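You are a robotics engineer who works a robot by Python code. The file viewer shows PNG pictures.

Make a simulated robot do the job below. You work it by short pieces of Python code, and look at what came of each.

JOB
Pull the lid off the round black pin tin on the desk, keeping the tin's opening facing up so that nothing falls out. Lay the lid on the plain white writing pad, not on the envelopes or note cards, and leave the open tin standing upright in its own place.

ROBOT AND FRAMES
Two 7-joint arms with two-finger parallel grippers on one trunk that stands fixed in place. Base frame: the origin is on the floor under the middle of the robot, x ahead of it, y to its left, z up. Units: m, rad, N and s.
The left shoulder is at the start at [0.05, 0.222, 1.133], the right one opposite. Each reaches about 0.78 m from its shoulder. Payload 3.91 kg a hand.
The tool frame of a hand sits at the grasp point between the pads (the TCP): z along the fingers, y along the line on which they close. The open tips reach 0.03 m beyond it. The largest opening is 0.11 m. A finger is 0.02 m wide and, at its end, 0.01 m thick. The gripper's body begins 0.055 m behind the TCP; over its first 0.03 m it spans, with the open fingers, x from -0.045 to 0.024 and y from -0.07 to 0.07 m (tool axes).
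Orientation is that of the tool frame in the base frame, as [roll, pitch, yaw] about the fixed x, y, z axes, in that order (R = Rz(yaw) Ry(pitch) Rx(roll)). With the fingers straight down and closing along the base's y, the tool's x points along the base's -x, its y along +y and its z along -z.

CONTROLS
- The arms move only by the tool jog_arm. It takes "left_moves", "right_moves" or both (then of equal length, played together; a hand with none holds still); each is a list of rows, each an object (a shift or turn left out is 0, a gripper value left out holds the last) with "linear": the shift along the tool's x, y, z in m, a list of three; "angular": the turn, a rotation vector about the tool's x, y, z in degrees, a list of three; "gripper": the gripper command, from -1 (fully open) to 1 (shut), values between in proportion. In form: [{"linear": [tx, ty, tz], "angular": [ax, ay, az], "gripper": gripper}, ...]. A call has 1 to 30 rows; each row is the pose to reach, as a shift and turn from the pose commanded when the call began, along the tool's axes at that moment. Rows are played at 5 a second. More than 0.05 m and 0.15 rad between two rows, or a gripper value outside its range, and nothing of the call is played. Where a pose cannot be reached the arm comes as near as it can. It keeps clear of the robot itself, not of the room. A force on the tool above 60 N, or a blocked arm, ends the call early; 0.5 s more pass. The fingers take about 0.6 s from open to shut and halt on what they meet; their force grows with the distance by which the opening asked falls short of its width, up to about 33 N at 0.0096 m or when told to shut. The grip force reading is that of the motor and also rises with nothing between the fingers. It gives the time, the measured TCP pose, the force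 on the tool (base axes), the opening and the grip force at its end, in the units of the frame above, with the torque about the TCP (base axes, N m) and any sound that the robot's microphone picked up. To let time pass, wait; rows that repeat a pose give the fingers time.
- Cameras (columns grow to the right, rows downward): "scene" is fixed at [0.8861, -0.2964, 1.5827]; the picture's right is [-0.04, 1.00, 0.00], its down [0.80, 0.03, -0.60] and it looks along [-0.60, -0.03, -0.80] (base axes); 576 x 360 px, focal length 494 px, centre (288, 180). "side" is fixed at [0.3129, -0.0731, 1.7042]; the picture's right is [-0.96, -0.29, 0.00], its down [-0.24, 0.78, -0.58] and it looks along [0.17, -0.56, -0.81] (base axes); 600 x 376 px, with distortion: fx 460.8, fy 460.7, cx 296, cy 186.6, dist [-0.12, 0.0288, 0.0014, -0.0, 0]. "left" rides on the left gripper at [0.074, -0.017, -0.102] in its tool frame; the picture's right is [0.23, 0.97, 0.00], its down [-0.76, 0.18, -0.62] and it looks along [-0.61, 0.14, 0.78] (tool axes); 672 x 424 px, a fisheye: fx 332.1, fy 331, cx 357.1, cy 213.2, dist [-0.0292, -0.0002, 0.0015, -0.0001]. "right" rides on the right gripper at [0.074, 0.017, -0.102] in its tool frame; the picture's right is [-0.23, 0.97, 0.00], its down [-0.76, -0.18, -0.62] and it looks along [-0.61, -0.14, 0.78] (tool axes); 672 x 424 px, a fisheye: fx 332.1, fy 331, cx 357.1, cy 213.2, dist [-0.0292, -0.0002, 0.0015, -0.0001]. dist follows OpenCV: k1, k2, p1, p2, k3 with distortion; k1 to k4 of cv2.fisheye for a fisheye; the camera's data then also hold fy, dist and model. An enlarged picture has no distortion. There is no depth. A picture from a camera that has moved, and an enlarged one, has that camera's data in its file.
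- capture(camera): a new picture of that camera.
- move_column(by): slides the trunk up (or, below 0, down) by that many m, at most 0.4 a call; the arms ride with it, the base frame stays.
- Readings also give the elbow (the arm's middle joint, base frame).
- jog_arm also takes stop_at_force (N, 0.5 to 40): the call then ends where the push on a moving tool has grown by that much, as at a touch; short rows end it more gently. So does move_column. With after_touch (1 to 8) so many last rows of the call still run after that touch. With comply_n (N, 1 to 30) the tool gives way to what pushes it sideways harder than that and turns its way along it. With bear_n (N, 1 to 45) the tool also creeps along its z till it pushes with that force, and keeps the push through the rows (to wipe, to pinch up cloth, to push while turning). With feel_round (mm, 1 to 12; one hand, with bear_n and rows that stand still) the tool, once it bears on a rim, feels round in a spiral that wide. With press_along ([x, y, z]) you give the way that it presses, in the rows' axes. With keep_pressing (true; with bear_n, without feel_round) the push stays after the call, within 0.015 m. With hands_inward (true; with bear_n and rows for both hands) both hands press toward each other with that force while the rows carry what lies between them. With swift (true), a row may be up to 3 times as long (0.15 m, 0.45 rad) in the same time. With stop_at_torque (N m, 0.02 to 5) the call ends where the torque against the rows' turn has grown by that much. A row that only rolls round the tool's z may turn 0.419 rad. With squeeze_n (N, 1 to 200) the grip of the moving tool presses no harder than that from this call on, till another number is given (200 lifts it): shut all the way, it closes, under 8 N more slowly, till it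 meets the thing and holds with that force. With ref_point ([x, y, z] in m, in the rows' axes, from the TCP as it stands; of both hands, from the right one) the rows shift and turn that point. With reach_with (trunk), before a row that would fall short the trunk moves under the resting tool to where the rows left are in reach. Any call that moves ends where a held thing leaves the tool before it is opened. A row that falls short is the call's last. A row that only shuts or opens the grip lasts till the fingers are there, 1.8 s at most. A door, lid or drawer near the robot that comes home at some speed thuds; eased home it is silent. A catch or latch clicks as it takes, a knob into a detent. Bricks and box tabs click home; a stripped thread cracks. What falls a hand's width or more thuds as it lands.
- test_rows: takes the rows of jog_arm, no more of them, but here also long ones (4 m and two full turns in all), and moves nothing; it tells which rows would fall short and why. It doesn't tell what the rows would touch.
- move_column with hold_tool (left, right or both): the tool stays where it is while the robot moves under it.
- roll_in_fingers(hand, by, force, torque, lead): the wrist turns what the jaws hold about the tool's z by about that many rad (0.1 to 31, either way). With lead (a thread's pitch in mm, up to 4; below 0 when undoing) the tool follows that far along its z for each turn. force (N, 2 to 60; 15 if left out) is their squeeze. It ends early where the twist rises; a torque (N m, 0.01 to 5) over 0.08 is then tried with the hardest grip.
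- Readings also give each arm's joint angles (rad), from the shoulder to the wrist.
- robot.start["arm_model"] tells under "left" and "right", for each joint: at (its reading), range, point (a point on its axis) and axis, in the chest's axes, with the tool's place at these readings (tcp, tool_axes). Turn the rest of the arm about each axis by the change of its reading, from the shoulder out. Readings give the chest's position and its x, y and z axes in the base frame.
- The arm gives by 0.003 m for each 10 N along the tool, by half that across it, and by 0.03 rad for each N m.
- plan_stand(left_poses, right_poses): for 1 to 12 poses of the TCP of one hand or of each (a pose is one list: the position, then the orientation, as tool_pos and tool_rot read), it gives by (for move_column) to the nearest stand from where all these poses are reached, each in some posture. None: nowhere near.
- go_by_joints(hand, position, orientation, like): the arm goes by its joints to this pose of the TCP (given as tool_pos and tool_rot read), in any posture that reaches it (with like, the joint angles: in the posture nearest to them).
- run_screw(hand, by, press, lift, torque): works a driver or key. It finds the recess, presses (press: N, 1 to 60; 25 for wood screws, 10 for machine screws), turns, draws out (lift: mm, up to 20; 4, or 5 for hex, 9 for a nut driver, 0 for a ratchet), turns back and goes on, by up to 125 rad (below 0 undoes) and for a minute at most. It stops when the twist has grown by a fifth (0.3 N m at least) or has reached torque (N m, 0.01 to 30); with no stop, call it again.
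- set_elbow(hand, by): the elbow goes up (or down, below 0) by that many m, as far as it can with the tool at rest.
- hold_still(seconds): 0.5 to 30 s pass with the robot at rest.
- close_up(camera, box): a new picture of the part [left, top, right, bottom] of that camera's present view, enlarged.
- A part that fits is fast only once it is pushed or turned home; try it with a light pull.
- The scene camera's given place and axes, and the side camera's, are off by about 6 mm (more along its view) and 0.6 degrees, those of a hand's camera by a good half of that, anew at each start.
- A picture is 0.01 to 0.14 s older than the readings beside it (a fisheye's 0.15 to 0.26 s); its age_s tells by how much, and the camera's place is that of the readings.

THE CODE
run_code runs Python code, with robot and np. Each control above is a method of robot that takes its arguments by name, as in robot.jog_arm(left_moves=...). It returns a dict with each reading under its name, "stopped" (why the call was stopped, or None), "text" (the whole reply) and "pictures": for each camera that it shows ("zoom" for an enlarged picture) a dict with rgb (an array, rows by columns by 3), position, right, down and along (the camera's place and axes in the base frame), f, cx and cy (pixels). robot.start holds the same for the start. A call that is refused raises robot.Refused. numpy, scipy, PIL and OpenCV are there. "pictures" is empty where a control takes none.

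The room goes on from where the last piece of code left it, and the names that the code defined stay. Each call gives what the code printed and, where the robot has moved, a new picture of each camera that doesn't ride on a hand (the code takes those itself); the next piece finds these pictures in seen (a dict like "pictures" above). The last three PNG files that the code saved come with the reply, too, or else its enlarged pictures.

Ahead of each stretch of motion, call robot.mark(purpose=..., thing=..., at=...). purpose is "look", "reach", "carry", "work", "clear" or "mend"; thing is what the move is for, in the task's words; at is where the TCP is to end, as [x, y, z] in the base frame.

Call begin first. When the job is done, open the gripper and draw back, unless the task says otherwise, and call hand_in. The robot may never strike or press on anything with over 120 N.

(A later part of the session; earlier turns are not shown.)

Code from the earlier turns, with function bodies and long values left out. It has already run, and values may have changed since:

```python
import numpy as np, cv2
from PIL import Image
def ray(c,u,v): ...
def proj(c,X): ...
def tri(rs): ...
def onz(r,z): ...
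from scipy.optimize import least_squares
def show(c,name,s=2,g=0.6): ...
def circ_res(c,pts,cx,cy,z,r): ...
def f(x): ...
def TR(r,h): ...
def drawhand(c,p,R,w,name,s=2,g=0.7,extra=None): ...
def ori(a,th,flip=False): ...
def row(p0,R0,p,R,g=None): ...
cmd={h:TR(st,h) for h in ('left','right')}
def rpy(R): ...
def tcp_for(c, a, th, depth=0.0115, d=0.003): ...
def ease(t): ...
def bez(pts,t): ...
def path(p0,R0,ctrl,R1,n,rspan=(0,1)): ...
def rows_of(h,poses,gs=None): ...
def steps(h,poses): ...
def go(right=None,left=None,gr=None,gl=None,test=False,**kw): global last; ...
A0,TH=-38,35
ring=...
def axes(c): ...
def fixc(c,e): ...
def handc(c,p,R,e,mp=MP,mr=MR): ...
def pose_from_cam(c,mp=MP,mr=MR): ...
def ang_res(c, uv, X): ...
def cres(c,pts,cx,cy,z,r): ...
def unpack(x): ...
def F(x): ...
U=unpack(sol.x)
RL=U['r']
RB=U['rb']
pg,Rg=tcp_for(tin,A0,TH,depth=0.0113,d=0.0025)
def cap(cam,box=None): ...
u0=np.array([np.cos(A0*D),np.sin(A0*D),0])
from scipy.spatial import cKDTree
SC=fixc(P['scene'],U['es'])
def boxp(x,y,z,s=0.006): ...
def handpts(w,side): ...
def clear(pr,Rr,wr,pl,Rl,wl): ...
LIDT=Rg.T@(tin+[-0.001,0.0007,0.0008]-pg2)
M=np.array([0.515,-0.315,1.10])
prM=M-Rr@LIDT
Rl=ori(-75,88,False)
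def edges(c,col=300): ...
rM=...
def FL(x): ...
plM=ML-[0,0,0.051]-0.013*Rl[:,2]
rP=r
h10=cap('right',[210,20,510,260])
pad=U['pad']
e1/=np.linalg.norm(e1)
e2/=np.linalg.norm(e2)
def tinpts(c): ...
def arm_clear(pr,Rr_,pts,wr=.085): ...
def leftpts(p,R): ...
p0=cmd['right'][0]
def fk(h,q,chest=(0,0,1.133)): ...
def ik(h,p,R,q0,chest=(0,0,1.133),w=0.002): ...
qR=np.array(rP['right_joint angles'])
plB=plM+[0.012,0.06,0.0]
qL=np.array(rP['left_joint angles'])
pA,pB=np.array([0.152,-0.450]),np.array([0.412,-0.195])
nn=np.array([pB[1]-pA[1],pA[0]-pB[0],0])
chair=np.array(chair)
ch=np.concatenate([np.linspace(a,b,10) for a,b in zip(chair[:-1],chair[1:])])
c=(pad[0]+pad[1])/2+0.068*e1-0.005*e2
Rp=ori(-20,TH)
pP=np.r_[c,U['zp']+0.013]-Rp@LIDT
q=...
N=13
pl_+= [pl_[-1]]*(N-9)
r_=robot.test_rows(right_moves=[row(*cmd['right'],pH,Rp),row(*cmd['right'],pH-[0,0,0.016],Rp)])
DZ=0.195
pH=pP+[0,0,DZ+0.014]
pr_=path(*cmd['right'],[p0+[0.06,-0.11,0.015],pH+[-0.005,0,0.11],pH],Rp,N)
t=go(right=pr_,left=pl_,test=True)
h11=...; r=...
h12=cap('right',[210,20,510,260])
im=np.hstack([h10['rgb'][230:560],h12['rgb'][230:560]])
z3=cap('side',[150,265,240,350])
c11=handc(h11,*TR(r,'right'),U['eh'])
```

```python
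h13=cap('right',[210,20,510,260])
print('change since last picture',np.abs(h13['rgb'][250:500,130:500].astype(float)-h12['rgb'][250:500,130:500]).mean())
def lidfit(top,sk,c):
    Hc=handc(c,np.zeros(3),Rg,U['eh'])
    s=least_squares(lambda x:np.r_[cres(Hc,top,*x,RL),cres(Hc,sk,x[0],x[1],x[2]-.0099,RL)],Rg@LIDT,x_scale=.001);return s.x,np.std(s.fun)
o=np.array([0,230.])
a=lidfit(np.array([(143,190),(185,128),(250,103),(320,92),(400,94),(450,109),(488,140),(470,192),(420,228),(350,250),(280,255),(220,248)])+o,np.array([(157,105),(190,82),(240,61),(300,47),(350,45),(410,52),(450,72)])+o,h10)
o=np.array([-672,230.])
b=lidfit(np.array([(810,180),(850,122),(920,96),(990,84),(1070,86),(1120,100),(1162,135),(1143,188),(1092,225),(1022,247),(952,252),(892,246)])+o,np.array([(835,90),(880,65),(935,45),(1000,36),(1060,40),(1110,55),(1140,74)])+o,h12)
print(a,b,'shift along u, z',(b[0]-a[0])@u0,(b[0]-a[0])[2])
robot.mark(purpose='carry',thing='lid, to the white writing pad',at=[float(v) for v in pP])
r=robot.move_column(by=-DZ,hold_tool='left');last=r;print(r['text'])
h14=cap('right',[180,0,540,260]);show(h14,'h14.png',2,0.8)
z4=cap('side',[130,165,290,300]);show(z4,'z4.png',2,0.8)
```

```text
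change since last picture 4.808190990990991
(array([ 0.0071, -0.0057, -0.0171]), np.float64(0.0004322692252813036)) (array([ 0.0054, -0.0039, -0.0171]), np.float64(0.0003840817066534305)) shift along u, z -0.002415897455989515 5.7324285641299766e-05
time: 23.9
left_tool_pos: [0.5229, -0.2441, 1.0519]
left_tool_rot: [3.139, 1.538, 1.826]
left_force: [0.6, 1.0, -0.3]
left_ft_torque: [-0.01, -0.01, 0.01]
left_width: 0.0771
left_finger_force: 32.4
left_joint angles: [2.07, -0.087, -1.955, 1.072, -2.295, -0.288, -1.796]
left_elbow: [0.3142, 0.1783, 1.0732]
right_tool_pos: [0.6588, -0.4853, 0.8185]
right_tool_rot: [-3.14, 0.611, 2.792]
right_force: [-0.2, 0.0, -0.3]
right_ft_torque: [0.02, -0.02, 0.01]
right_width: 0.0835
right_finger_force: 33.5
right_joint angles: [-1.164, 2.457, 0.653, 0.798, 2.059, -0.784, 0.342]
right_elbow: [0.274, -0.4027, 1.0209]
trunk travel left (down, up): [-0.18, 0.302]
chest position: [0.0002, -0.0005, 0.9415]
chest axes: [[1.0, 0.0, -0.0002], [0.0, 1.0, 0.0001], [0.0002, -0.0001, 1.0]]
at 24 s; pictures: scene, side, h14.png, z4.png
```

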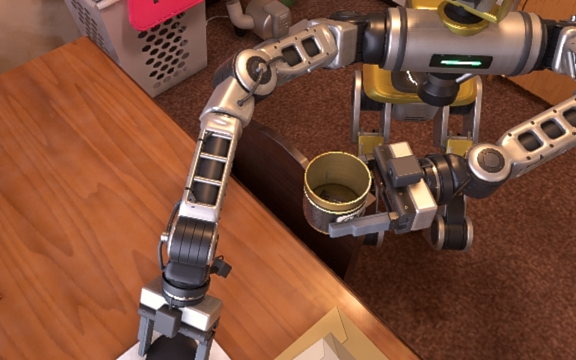

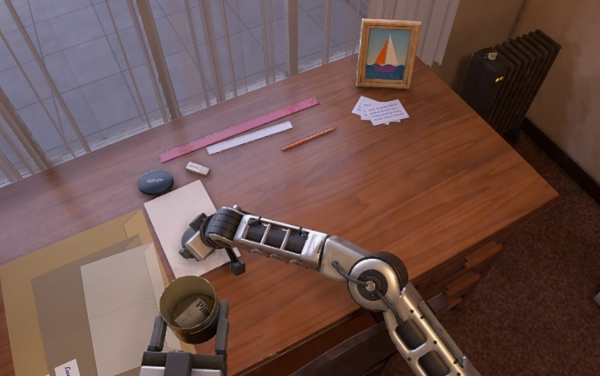

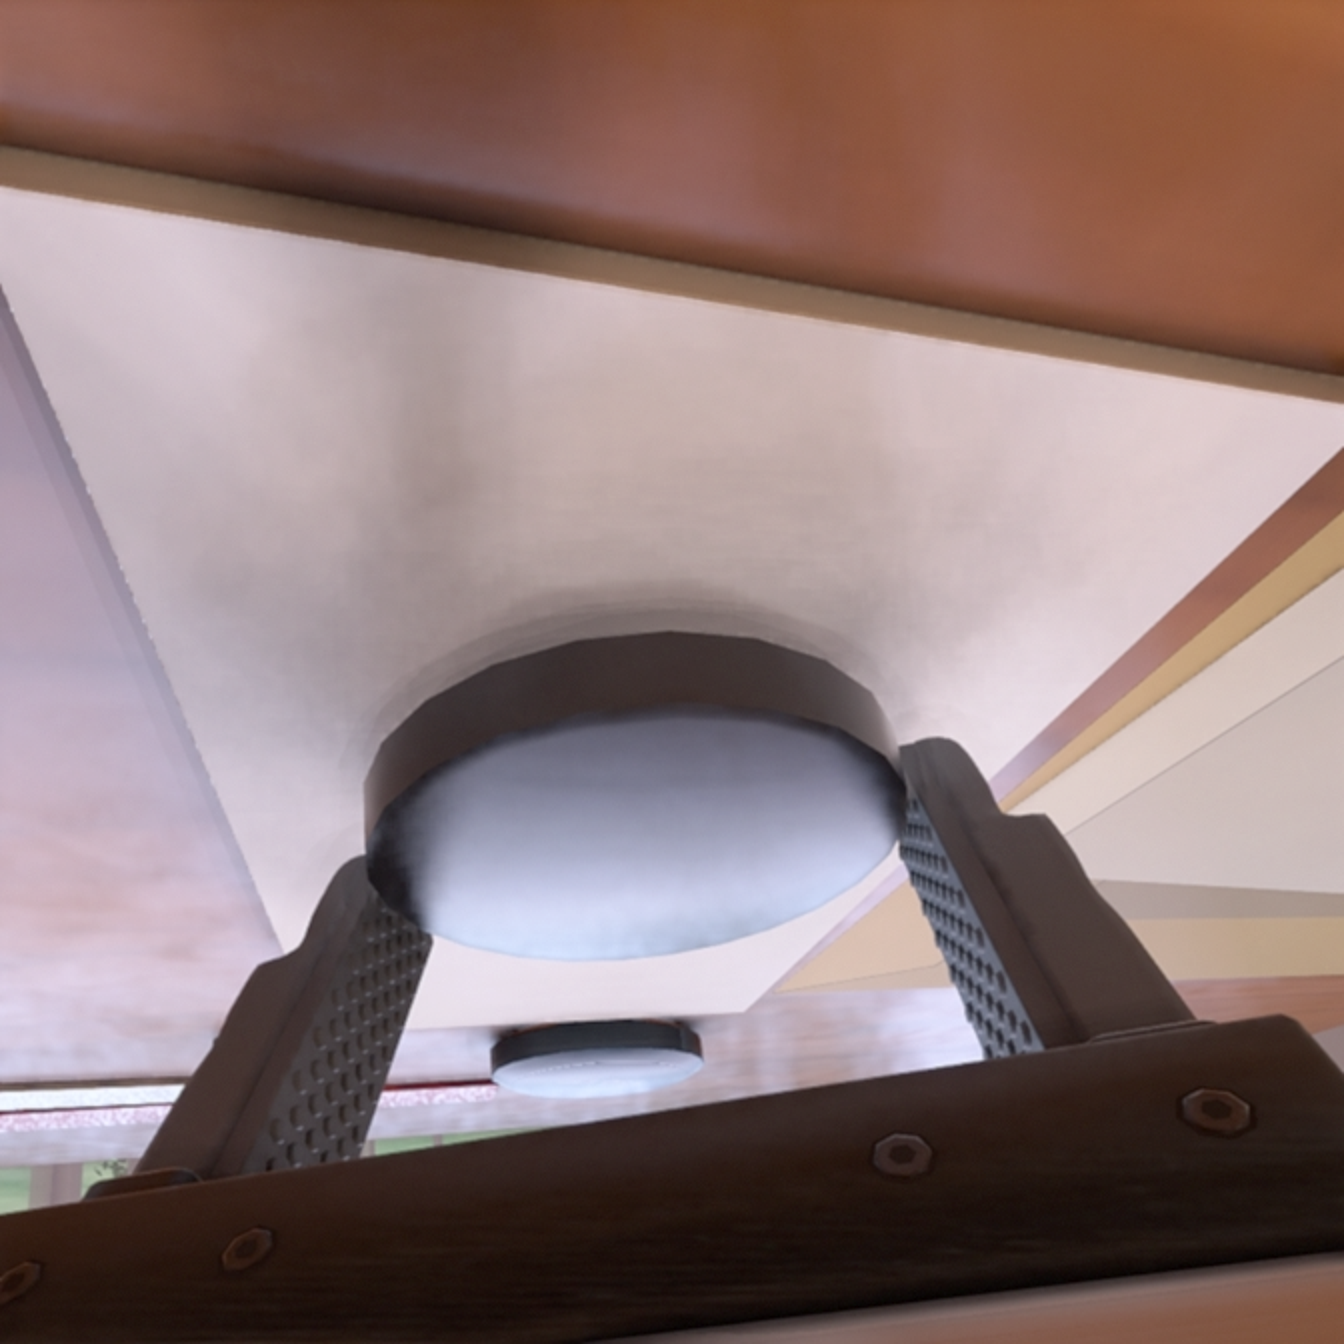

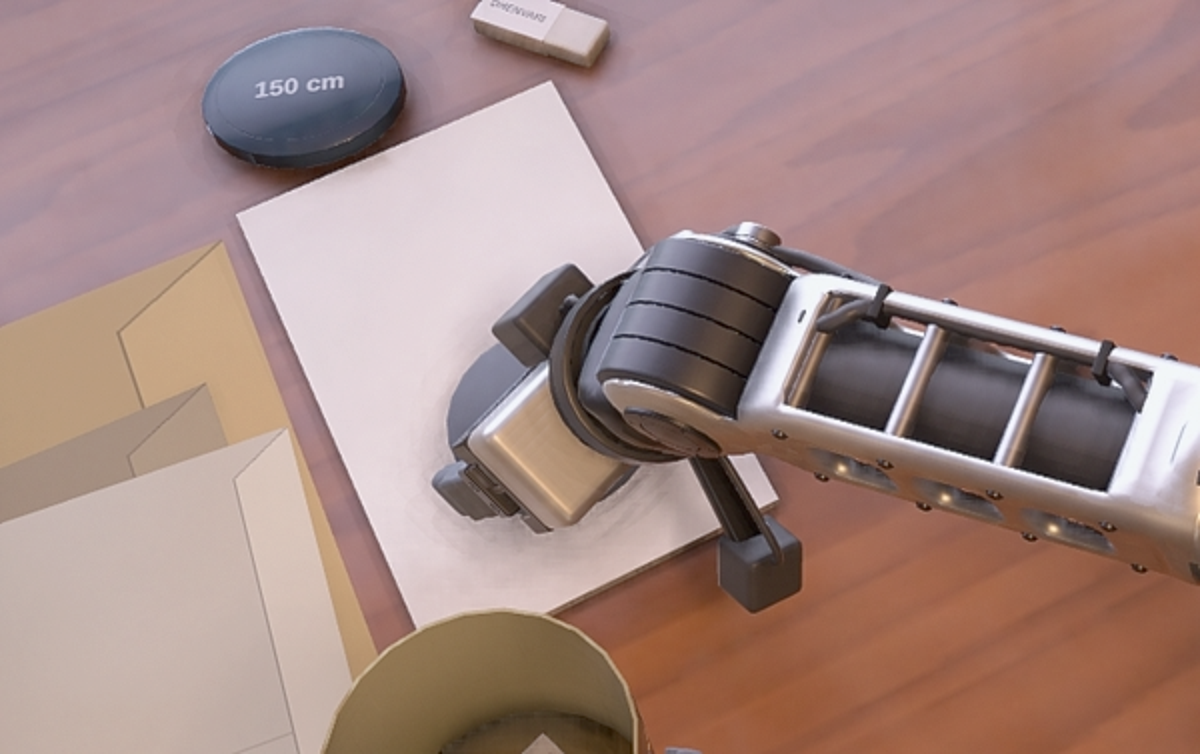

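```python
cmd['right']=(pH-[0,0,DZ],Rp);p0=cmd['right'][0]
dn=[(p0-[0,0,z],Rp) for z in (0.005,0.009,0.012,0.014,0.0155,0.017,0.0185,0.02)]
t=go(right=dn,test=True)
if 'every row' in t['text']:
    r=go(right=dn,stop_at_force=2.5)
    h15=cap('right',[180,0,540,260]);show(h15,'h15.png',2,0.8)
```

```text
steps [('right', array([0.005, 0.   ]))]
every row is in reach
time: 25.7
left_tool_pos: [0.5228, -0.2441, 1.0516]
left_tool_rot: [-3.135, 1.536, 1.839]
left_force: [-0.6, -0.2, 0.0]
left_ft_torque: [0.01, -0.01, -0.01]
left_width: 0.0771
left_finger_force: 32.9
left_joint angles: [2.077, -0.091, -1.96, 1.068, -2.293, -0.291, -1.787]
left_elbow: [0.3124, 0.1795, 1.0724]
right_tool_pos: [0.6575, -0.4845, 0.8056]
right_tool_rot: [-3.14, 0.611, 2.792]
right_force: [-0.5, -0.2, 1.0]
right_ft_torque: [0.03, -0.04, 0.01]
right_width: 0.0835
right_finger_force: 32.7
right_joint angles: [-1.154, 2.484, 0.545, 0.808, 2.164, -0.726, 0.323]
right_elbow: [0.276, -0.3957, 1.0213]
right joints allow a turn about the tool's z of: [2.793, -3.316]
trunk travel left (down, up): [-0.18, 0.303]
chest position: [-0.0007, -0.0003, 0.9377]
chest axes: [[1.0, 0.0, 0.0], [0.0, 1.0, 0.0], [0.0, 0.0, 1.0]]
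stopped in row 6 (right hand): the force on the tool changed by as much as was asked; the commanded pose now lies on the row's line, as far along as the tool got
at 26 s; pictures: scene, side, h15.png
```

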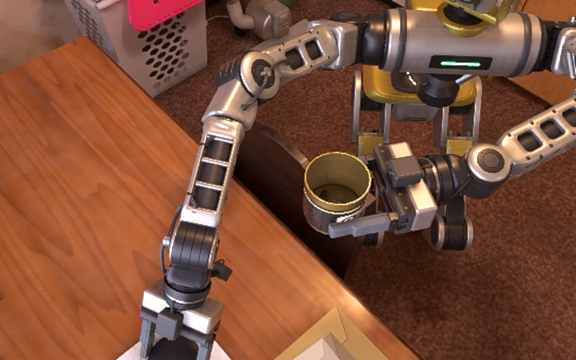

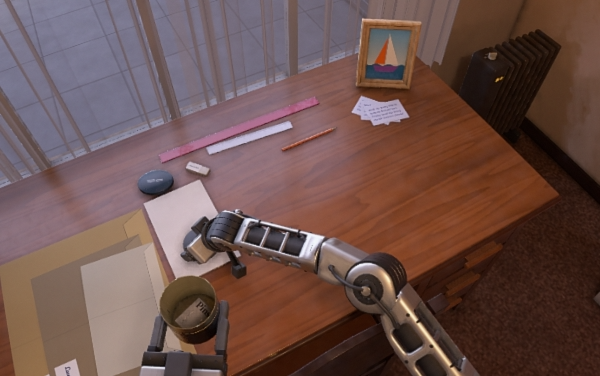

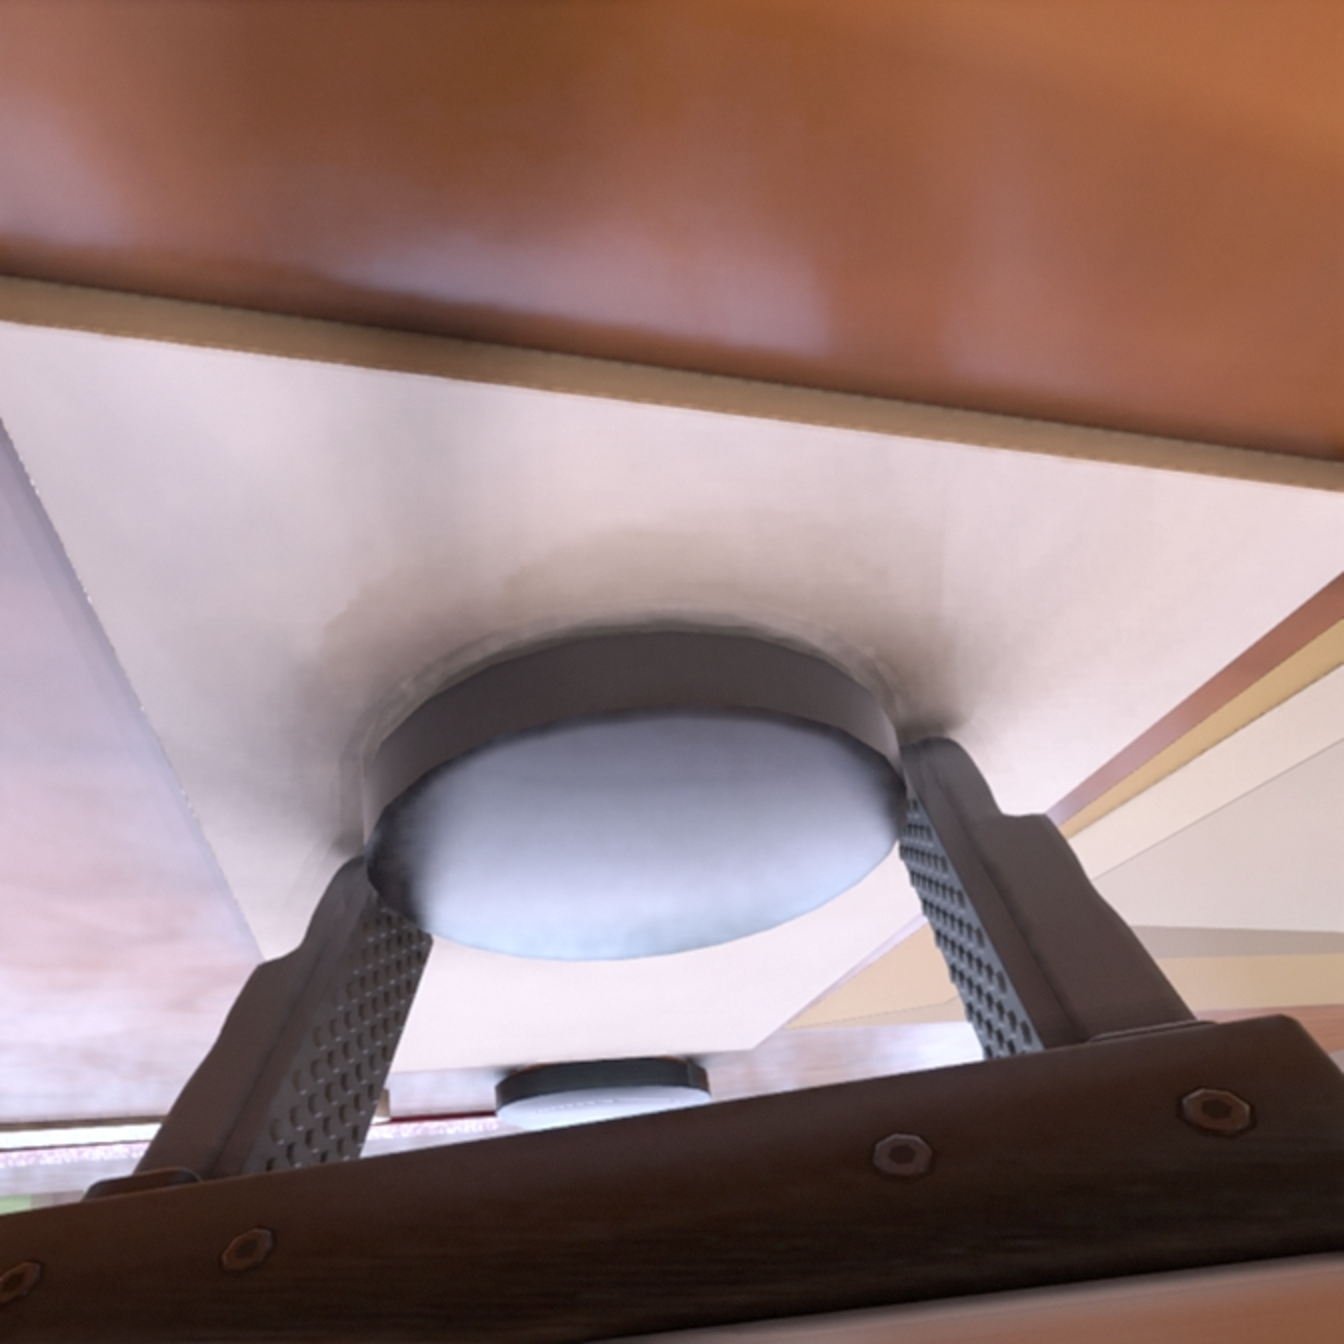

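```python
pT=cmd['right'][0].copy();cmd['right']=(pT,Rp)
robot.mark(purpose='clear',thing='lid on the white writing pad',at=[float(v) for v in pT+[0,0,DZ]])
r=go(right=[(pT,Rp),(pT,Rp)],gr=[-0.7,-1])
if r['right_width']>0.1:
    r=robot.move_column(by=DZ,hold_tool='left');last=r;print(r['text'])
    cmd['right']=(pT+[0,0,DZ],Rp)
z5=cap('side',[130,165,290,300]);show(z5,'z5.png',2,0.8)
s11=cap('scene',[280,135,400,255]);show(s11,'s11.png',3,0.6)
```

```text
time: 26.7
left_tool_pos: [0.5228, -0.2441, 1.0516]
left_tool_rot: [3.14, 1.536, 1.831]
left_force: [0.2, -0.5, -0.1]
left_mean force: [0.03, -0.02, -0.81]
left_ft_torque: [0.02, -0.02, 0.02]
left_width: 0.0771
left_finger_force: 32.3
left_joint angles: [2.077, -0.091, -1.96, 1.068, -2.293, -0.291, -1.787]
left_elbow: [0.3124, 0.1795, 1.0724]
right_tool_pos: [0.6575, -0.4844, 0.8057]
right_tool_rot: [-3.14, 0.611, 2.792]
right_force: [0.1, 0.6, 0.9]
right_mean force: [-0.27, 0.05, 0.26]
right_ft_torque: [0.02, 0.02, -0.02]
right_width: 0.11
right_finger_force: 0.2
right_joint angles: [-1.154, 2.484, 0.546, 0.808, 2.164, -0.728, 0.323]
right_elbow: [0.276, -0.3957, 1.0213]
right joints allow a turn about the tool's z of: [2.793, -3.316]
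trunk travel left (down, up): [-0.18, 0.303]
chest position: [-0.0007, -0.0003, 0.9377]
chest axes: [[1.0, 0.0, 0.0], [0.0, 1.0, 0.0], [0.0, 0.0, 1.0]]
time: 30.3
left_tool_pos: [0.5228, -0.2441, 1.0515]
left_tool_rot: [3.141, 1.537, 1.829]
left_force: [-0.4, 1.0, -1.7]
left_ft_torque: [-0.01, -0.04, 0.01]
left_width: 0.0771
left_finger_force: 33.0
left_joint angles: [1.489, -0.03, -1.709, 1.134, -2.44, -0.187, -2.304]
left_elbow: [0.3488, 0.1957, 1.1048]
right_tool_pos: [0.6579, -0.4854, 0.9999]
right_tool_rot: [-3.14, 0.611, 2.792]
right_force: [0.6, -0.2, 1.0]
right_ft_torque: [-0.01, -0.01, -0.01]
right_width: 0.11
right_finger_force: 0.0
right_joint angles: [-1.161, 2.477, 0.572, 0.803, 2.14, -0.738, 0.326]
right_elbow: [0.276, -0.3925, 1.2137]
trunk travel left (down, up): [-0.375, 0.108]
chest position: [-0.0009, 0.0, 1.1308]
chest axes: [[1.0, 0.0, 0.0001], [0.0, 1.0, 0.0], [-0.0001, 0.0, 1.0]]
at 30 s; pictures: scene, side, z5.png, s11.png
```

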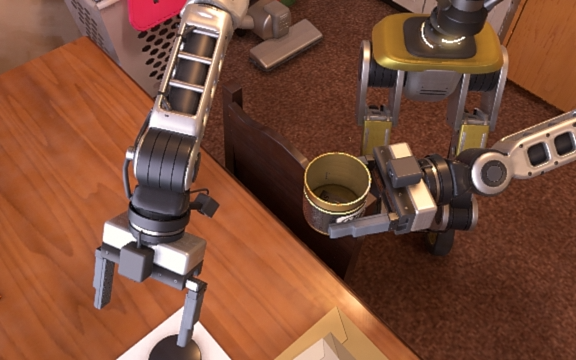

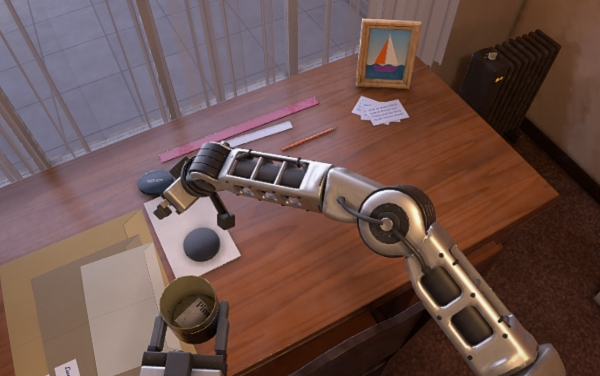

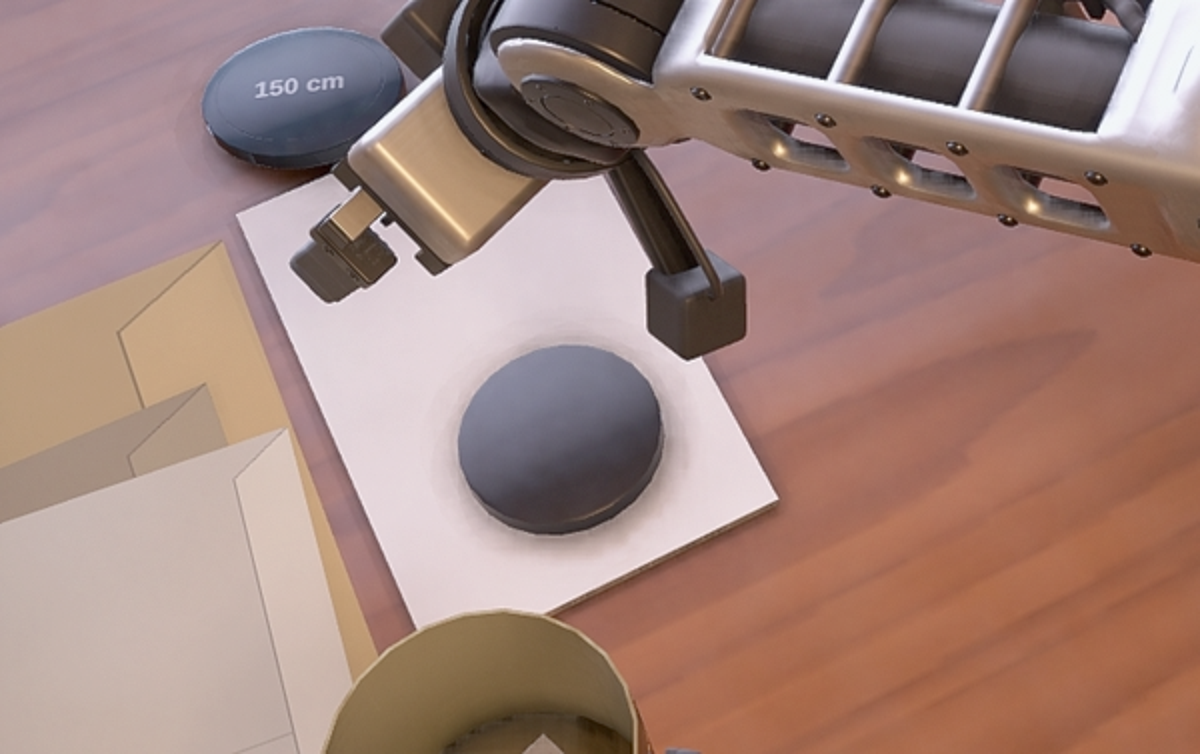

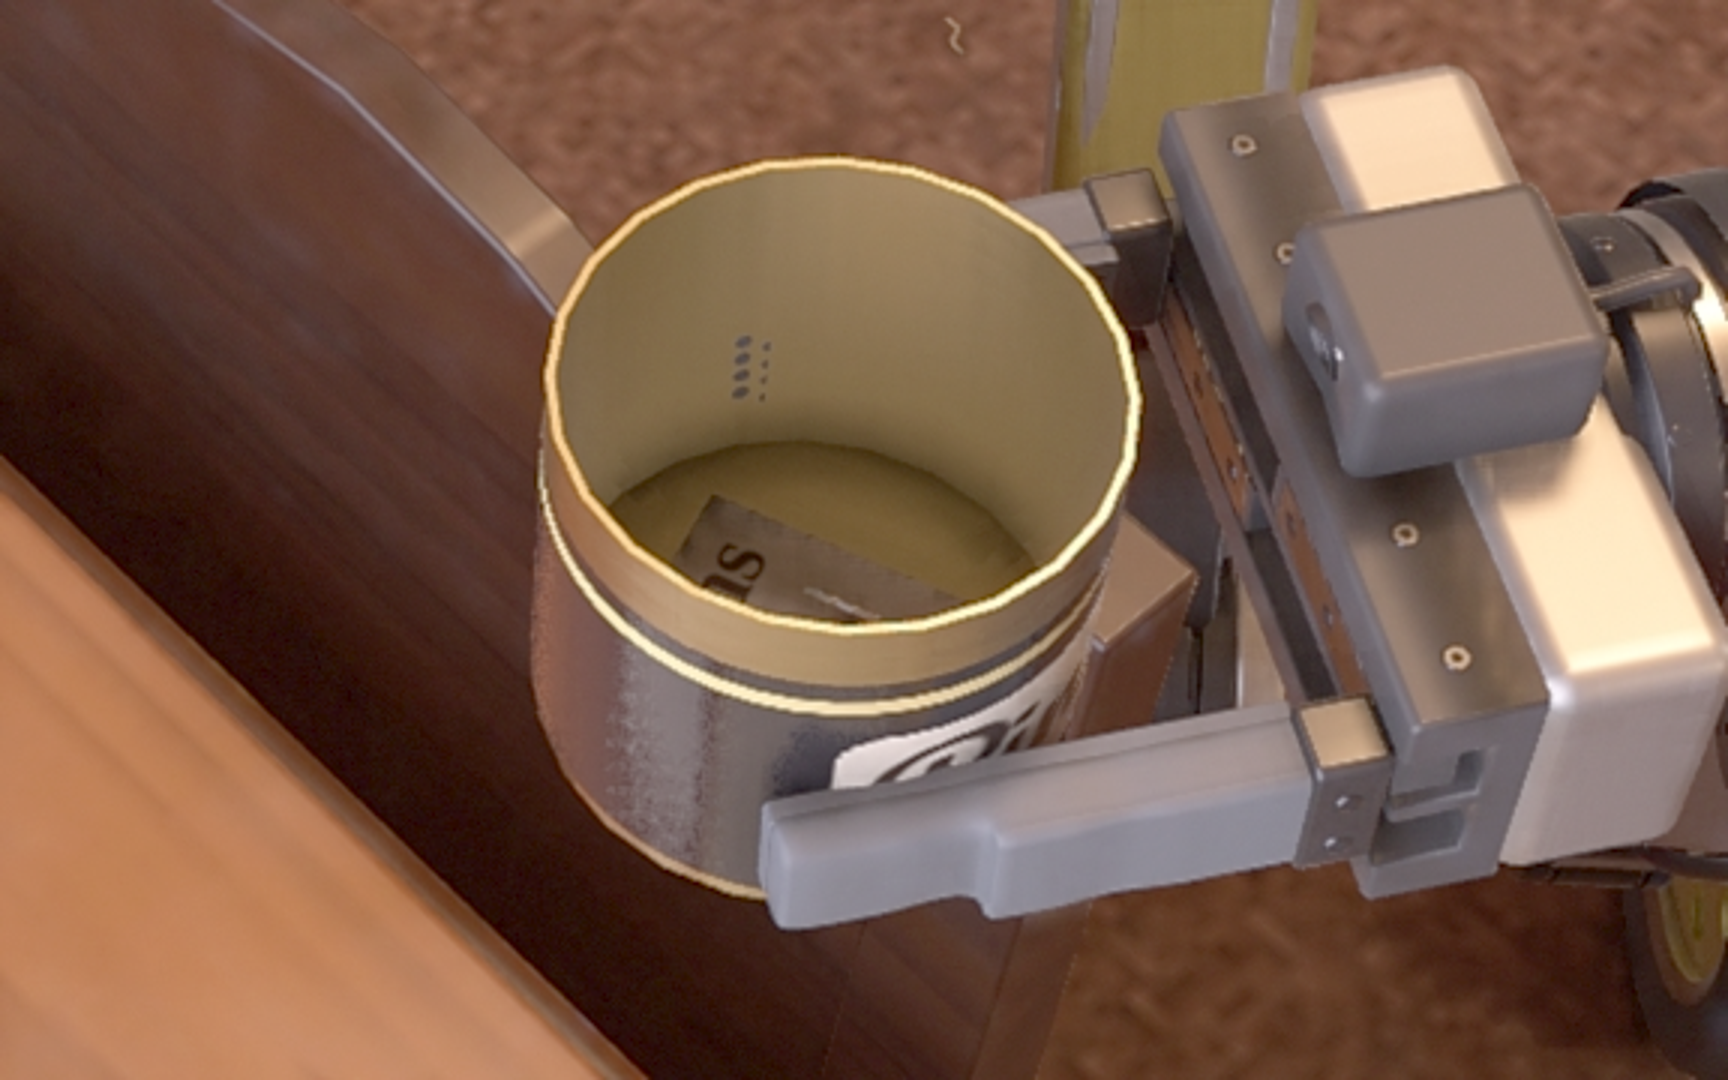

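```python
MB=M+(plB-plM)     # former lid-top centre, in the right hand's frame of commands
pG=prM+(plB-plM)-0.006*u0-[0,0,0.011]
print('low corner rel. top',(pG+Rg@[0.01,0,0.03]-MB)@np.c_[u0,[0,0,1]])
pGpre=pG+[0,0,0.05]
p0=cmd['right'][0];N=13
pr_=path(p0,Rp,[p0+[-0.03,0.02,0.16],pGpre+[0.0,-0.07,0.05],pGpre],Rg,N)
def arm_clear2(pr,Rr_,w,pts):
    return cKDTree(pts).query(handpts(w,'right')@Rr_.T+pr)[0].min()
LP=leftpts(plB,Rl);LH=handpts(.078,'left')@Rl.T+plB
print([round(float(arm_clear2(*a,.105,LP)),3) for a in pr_])
dn=path(pGpre,Rg,[pG],Rg,6)
print([round(float(arm_clear2(*a,.102,LH)),3) for a in dn])
t=go(right=pr_+dn,test=True)
q,e=ik('right',pG,Rg,np.array(rM['right_joint angles']));print(q,e)
```

```text
low corner rel. top [-0.0083 -0.0231]
[0.095, 0.09, 0.081, 0.07, 0.056, 0.053, 0.067, 0.058, 0.045, 0.042, 0.035, 0.029, 0.027]
[0.044, 0.038, 0.031, 0.023, 0.015, 0.012]
steps [('right', array([0.043, 0.036]))]
every row is in reach
[-0.7247  2.5355  0.8739  1.7711  1.5856 -1.3559  1.6498] 1.218589353710635e-05
at 30 s; pictures: scene, side
```

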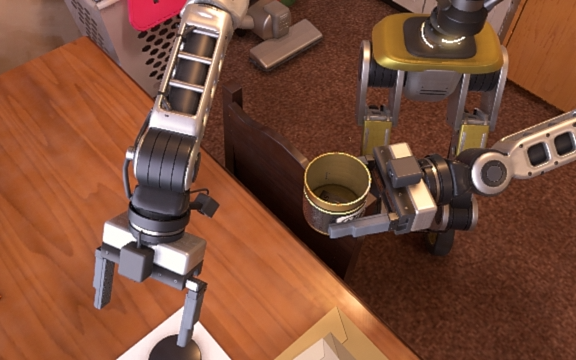

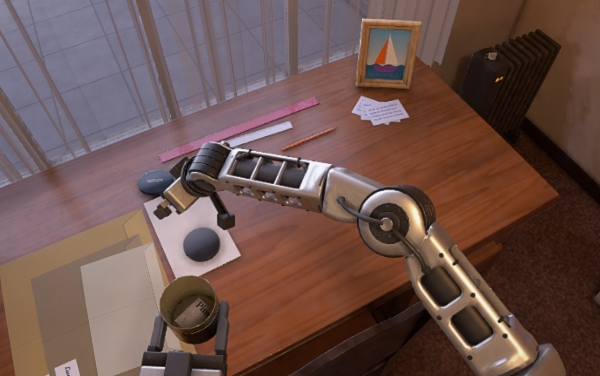

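```python
pG=pG+0.001*u0;pGpre=pG+[0,0,0.05]
pr_=path(p0,Rp,[p0+[-0.03,0.02,0.16],pGpre+[0.0,-0.07,0.05],pGpre],Rg,N)
robot.mark(purpose='reach',thing='open pin tin',at=[float(v) for v in pG])
r=go(right=pr_,gr=[-1]*6+[-0.86]*7);print(pGpre)
h16=cap('right',[210,0,510,240])
drawhand(handc(h16,pGpre,Rg,U['eh']),pGpre,Rg,r['right_width']+0.002,'h16.png',extra=np.r_[ring(MB,RB,-0.002),ring(MB,RB,-0.0198)])
s12=cap('scene',[270,90,410,255]);show(s12,'s12.png',3,0.6)
```

```text
time: 33.3
left_tool_pos: [0.5231, -0.2439, 1.0518]
left_tool_rot: [-3.141, 1.537, 1.832]
left_force: [0.2, -0.4, -0.9]
left_ft_torque: [0.01, 0.03, 0.02]
left_width: 0.0771
left_finger_force: 32.4
left_joint angles: [1.485, -0.03, -1.709, 1.133, -2.44, -0.187, -2.306]
left_elbow: [0.3442, 0.1922, 1.1052]
right_tool_pos: [0.5152, -0.2433, 1.1555]
right_tool_rot: [3.141, 0.614, 2.477]
right_force: [0.1, 1.2, 0.0]
right_ft_torque: [0.02, -0.01, -0.01]
right_width: 0.1021
right_finger_force: 0.2
right_joint angles: [-0.735, 2.517, 1.023, 1.677, 1.6, -1.503, 1.55]
right_elbow: [0.2272, -0.3846, 1.3112]
right joints allow a turn about the tool's z of: [1.396, -4.538]
trunk travel left (down, up): [-0.375, 0.108]
chest position: [-0.0006, -0.0006, 1.1331]
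chest axes: [[1.0, 0.0, -0.0001], [0.0, 1.0, 0.0001], [0.0001, -0.0001, 1.0]]
[ 0.5142 -0.2449  1.1572]
at 33 s; pictures: scene, side, h16.png, s12.png
```

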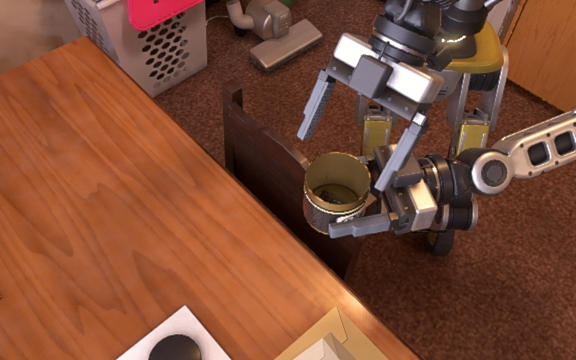

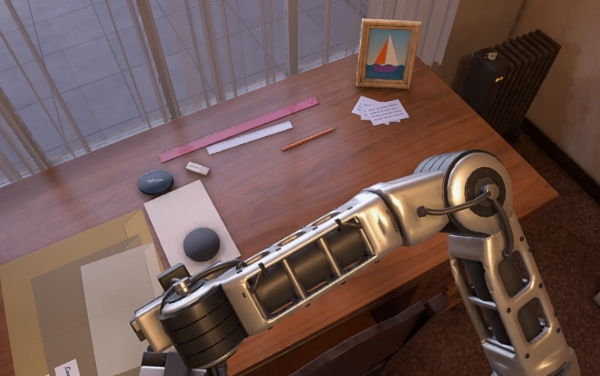

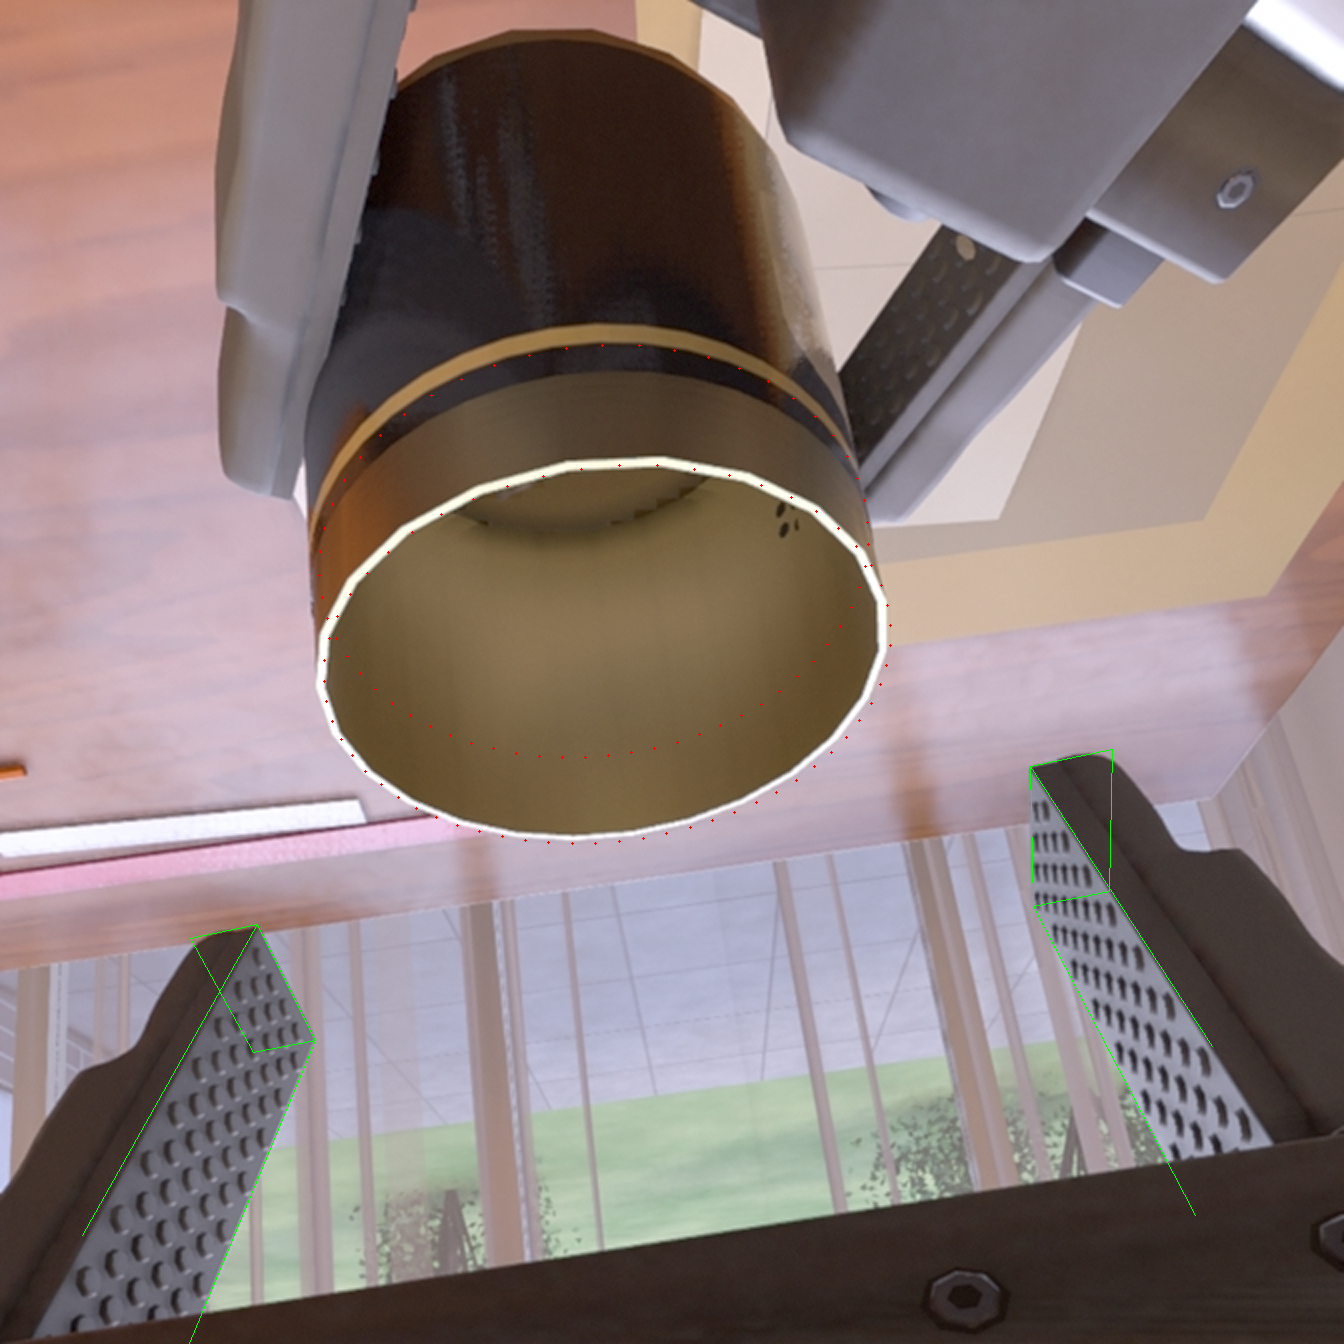

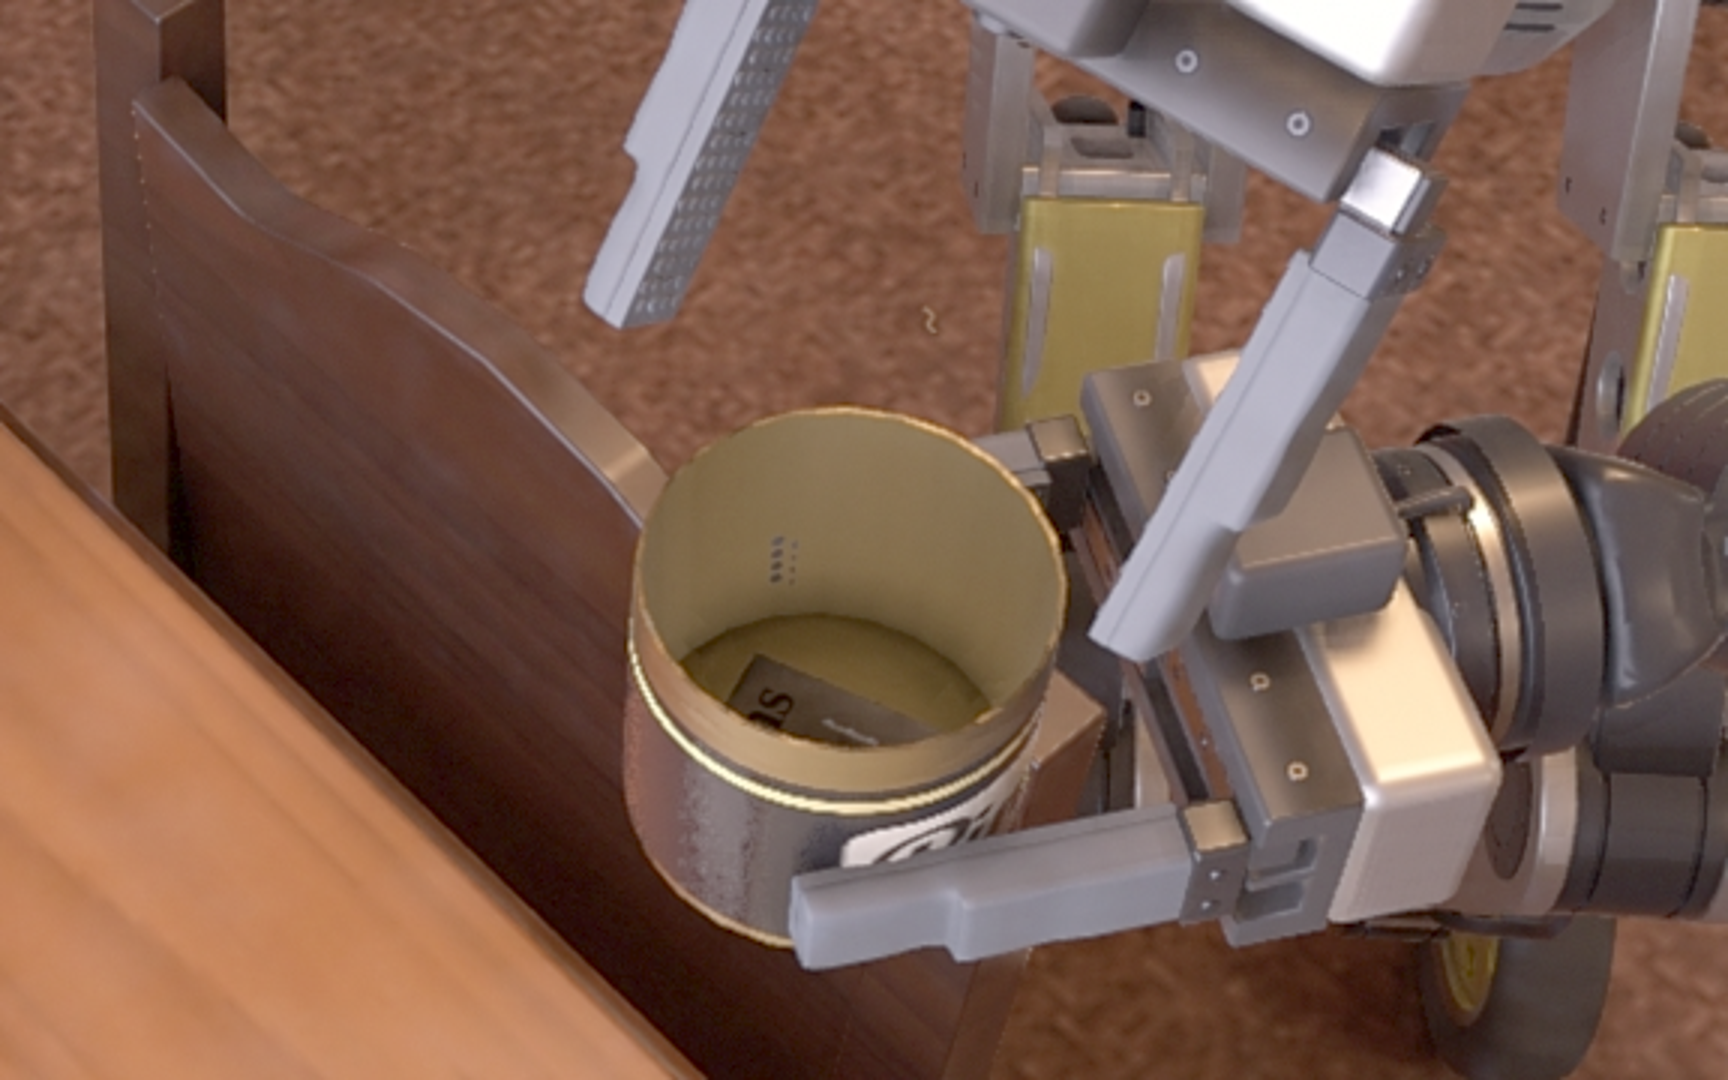

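```python
pG=pG-0.0007*Rg[:,1]-[0,0,0.0005]
dn=path(pGpre,Rg,[pG],Rg,6)
robot.mark(purpose='reach',thing='open pin tin',at=[float(v) for v in pG])
r=go(right=dn+[dn[-1]]*2,gr=[-0.86]*6+[-0.6,1],squeeze_n=22)
h17=cap('right',[190,20,530,290]);show(h17,'h17.png',2,0.7)
s13=cap('scene',[270,90,410,255]);show(s13,'s13.png',2,0.6)
```

```text
time: 36.1
left_tool_pos: [0.524, -0.2433, 1.0516]
left_tool_rot: [-3.068, 1.538, 1.907]
left_force: [1.4, 2.2, -1.1]
left_mean force: [0.65, 0.95, -0.72]
left_ft_torque: [-0.05, 0.01, 0.0]
left_width: 0.0771
left_finger_force: 32.1
left_joint angles: [1.485, -0.03, -1.709, 1.133, -2.44, -0.188, -2.304]
left_elbow: [0.3442, 0.1922, 1.1052]
right_tool_pos: [0.5141, -0.2448, 1.1052]
right_tool_rot: [-3.137, 0.613, 2.478]
right_force: [-1.8, -2.6, -0.1]
right_mean force: [-0.83, -0.83, 0.16]
right_ft_torque: [-0.05, 0.03, -0.02]
right_width: 0.0775
right_finger_force: 18.9
right_joint angles: [-0.791, 2.501, 0.965, 1.765, 1.532, -1.422, 1.649]
right_elbow: [0.2342, -0.3897, 1.2977]
right joints allow a turn about the tool's z of: [1.396, -4.538]
trunk travel left (down, up): [-0.375, 0.108]
chest position: [-0.0006, -0.0006, 1.1331]
chest axes: [[1.0, 0.0, -0.0001], [0.0, 1.0, 0.0001], [0.0001, -0.0001, 1.0]]
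at 36 s; pictures: scene, side, h17.png, s13.png
```

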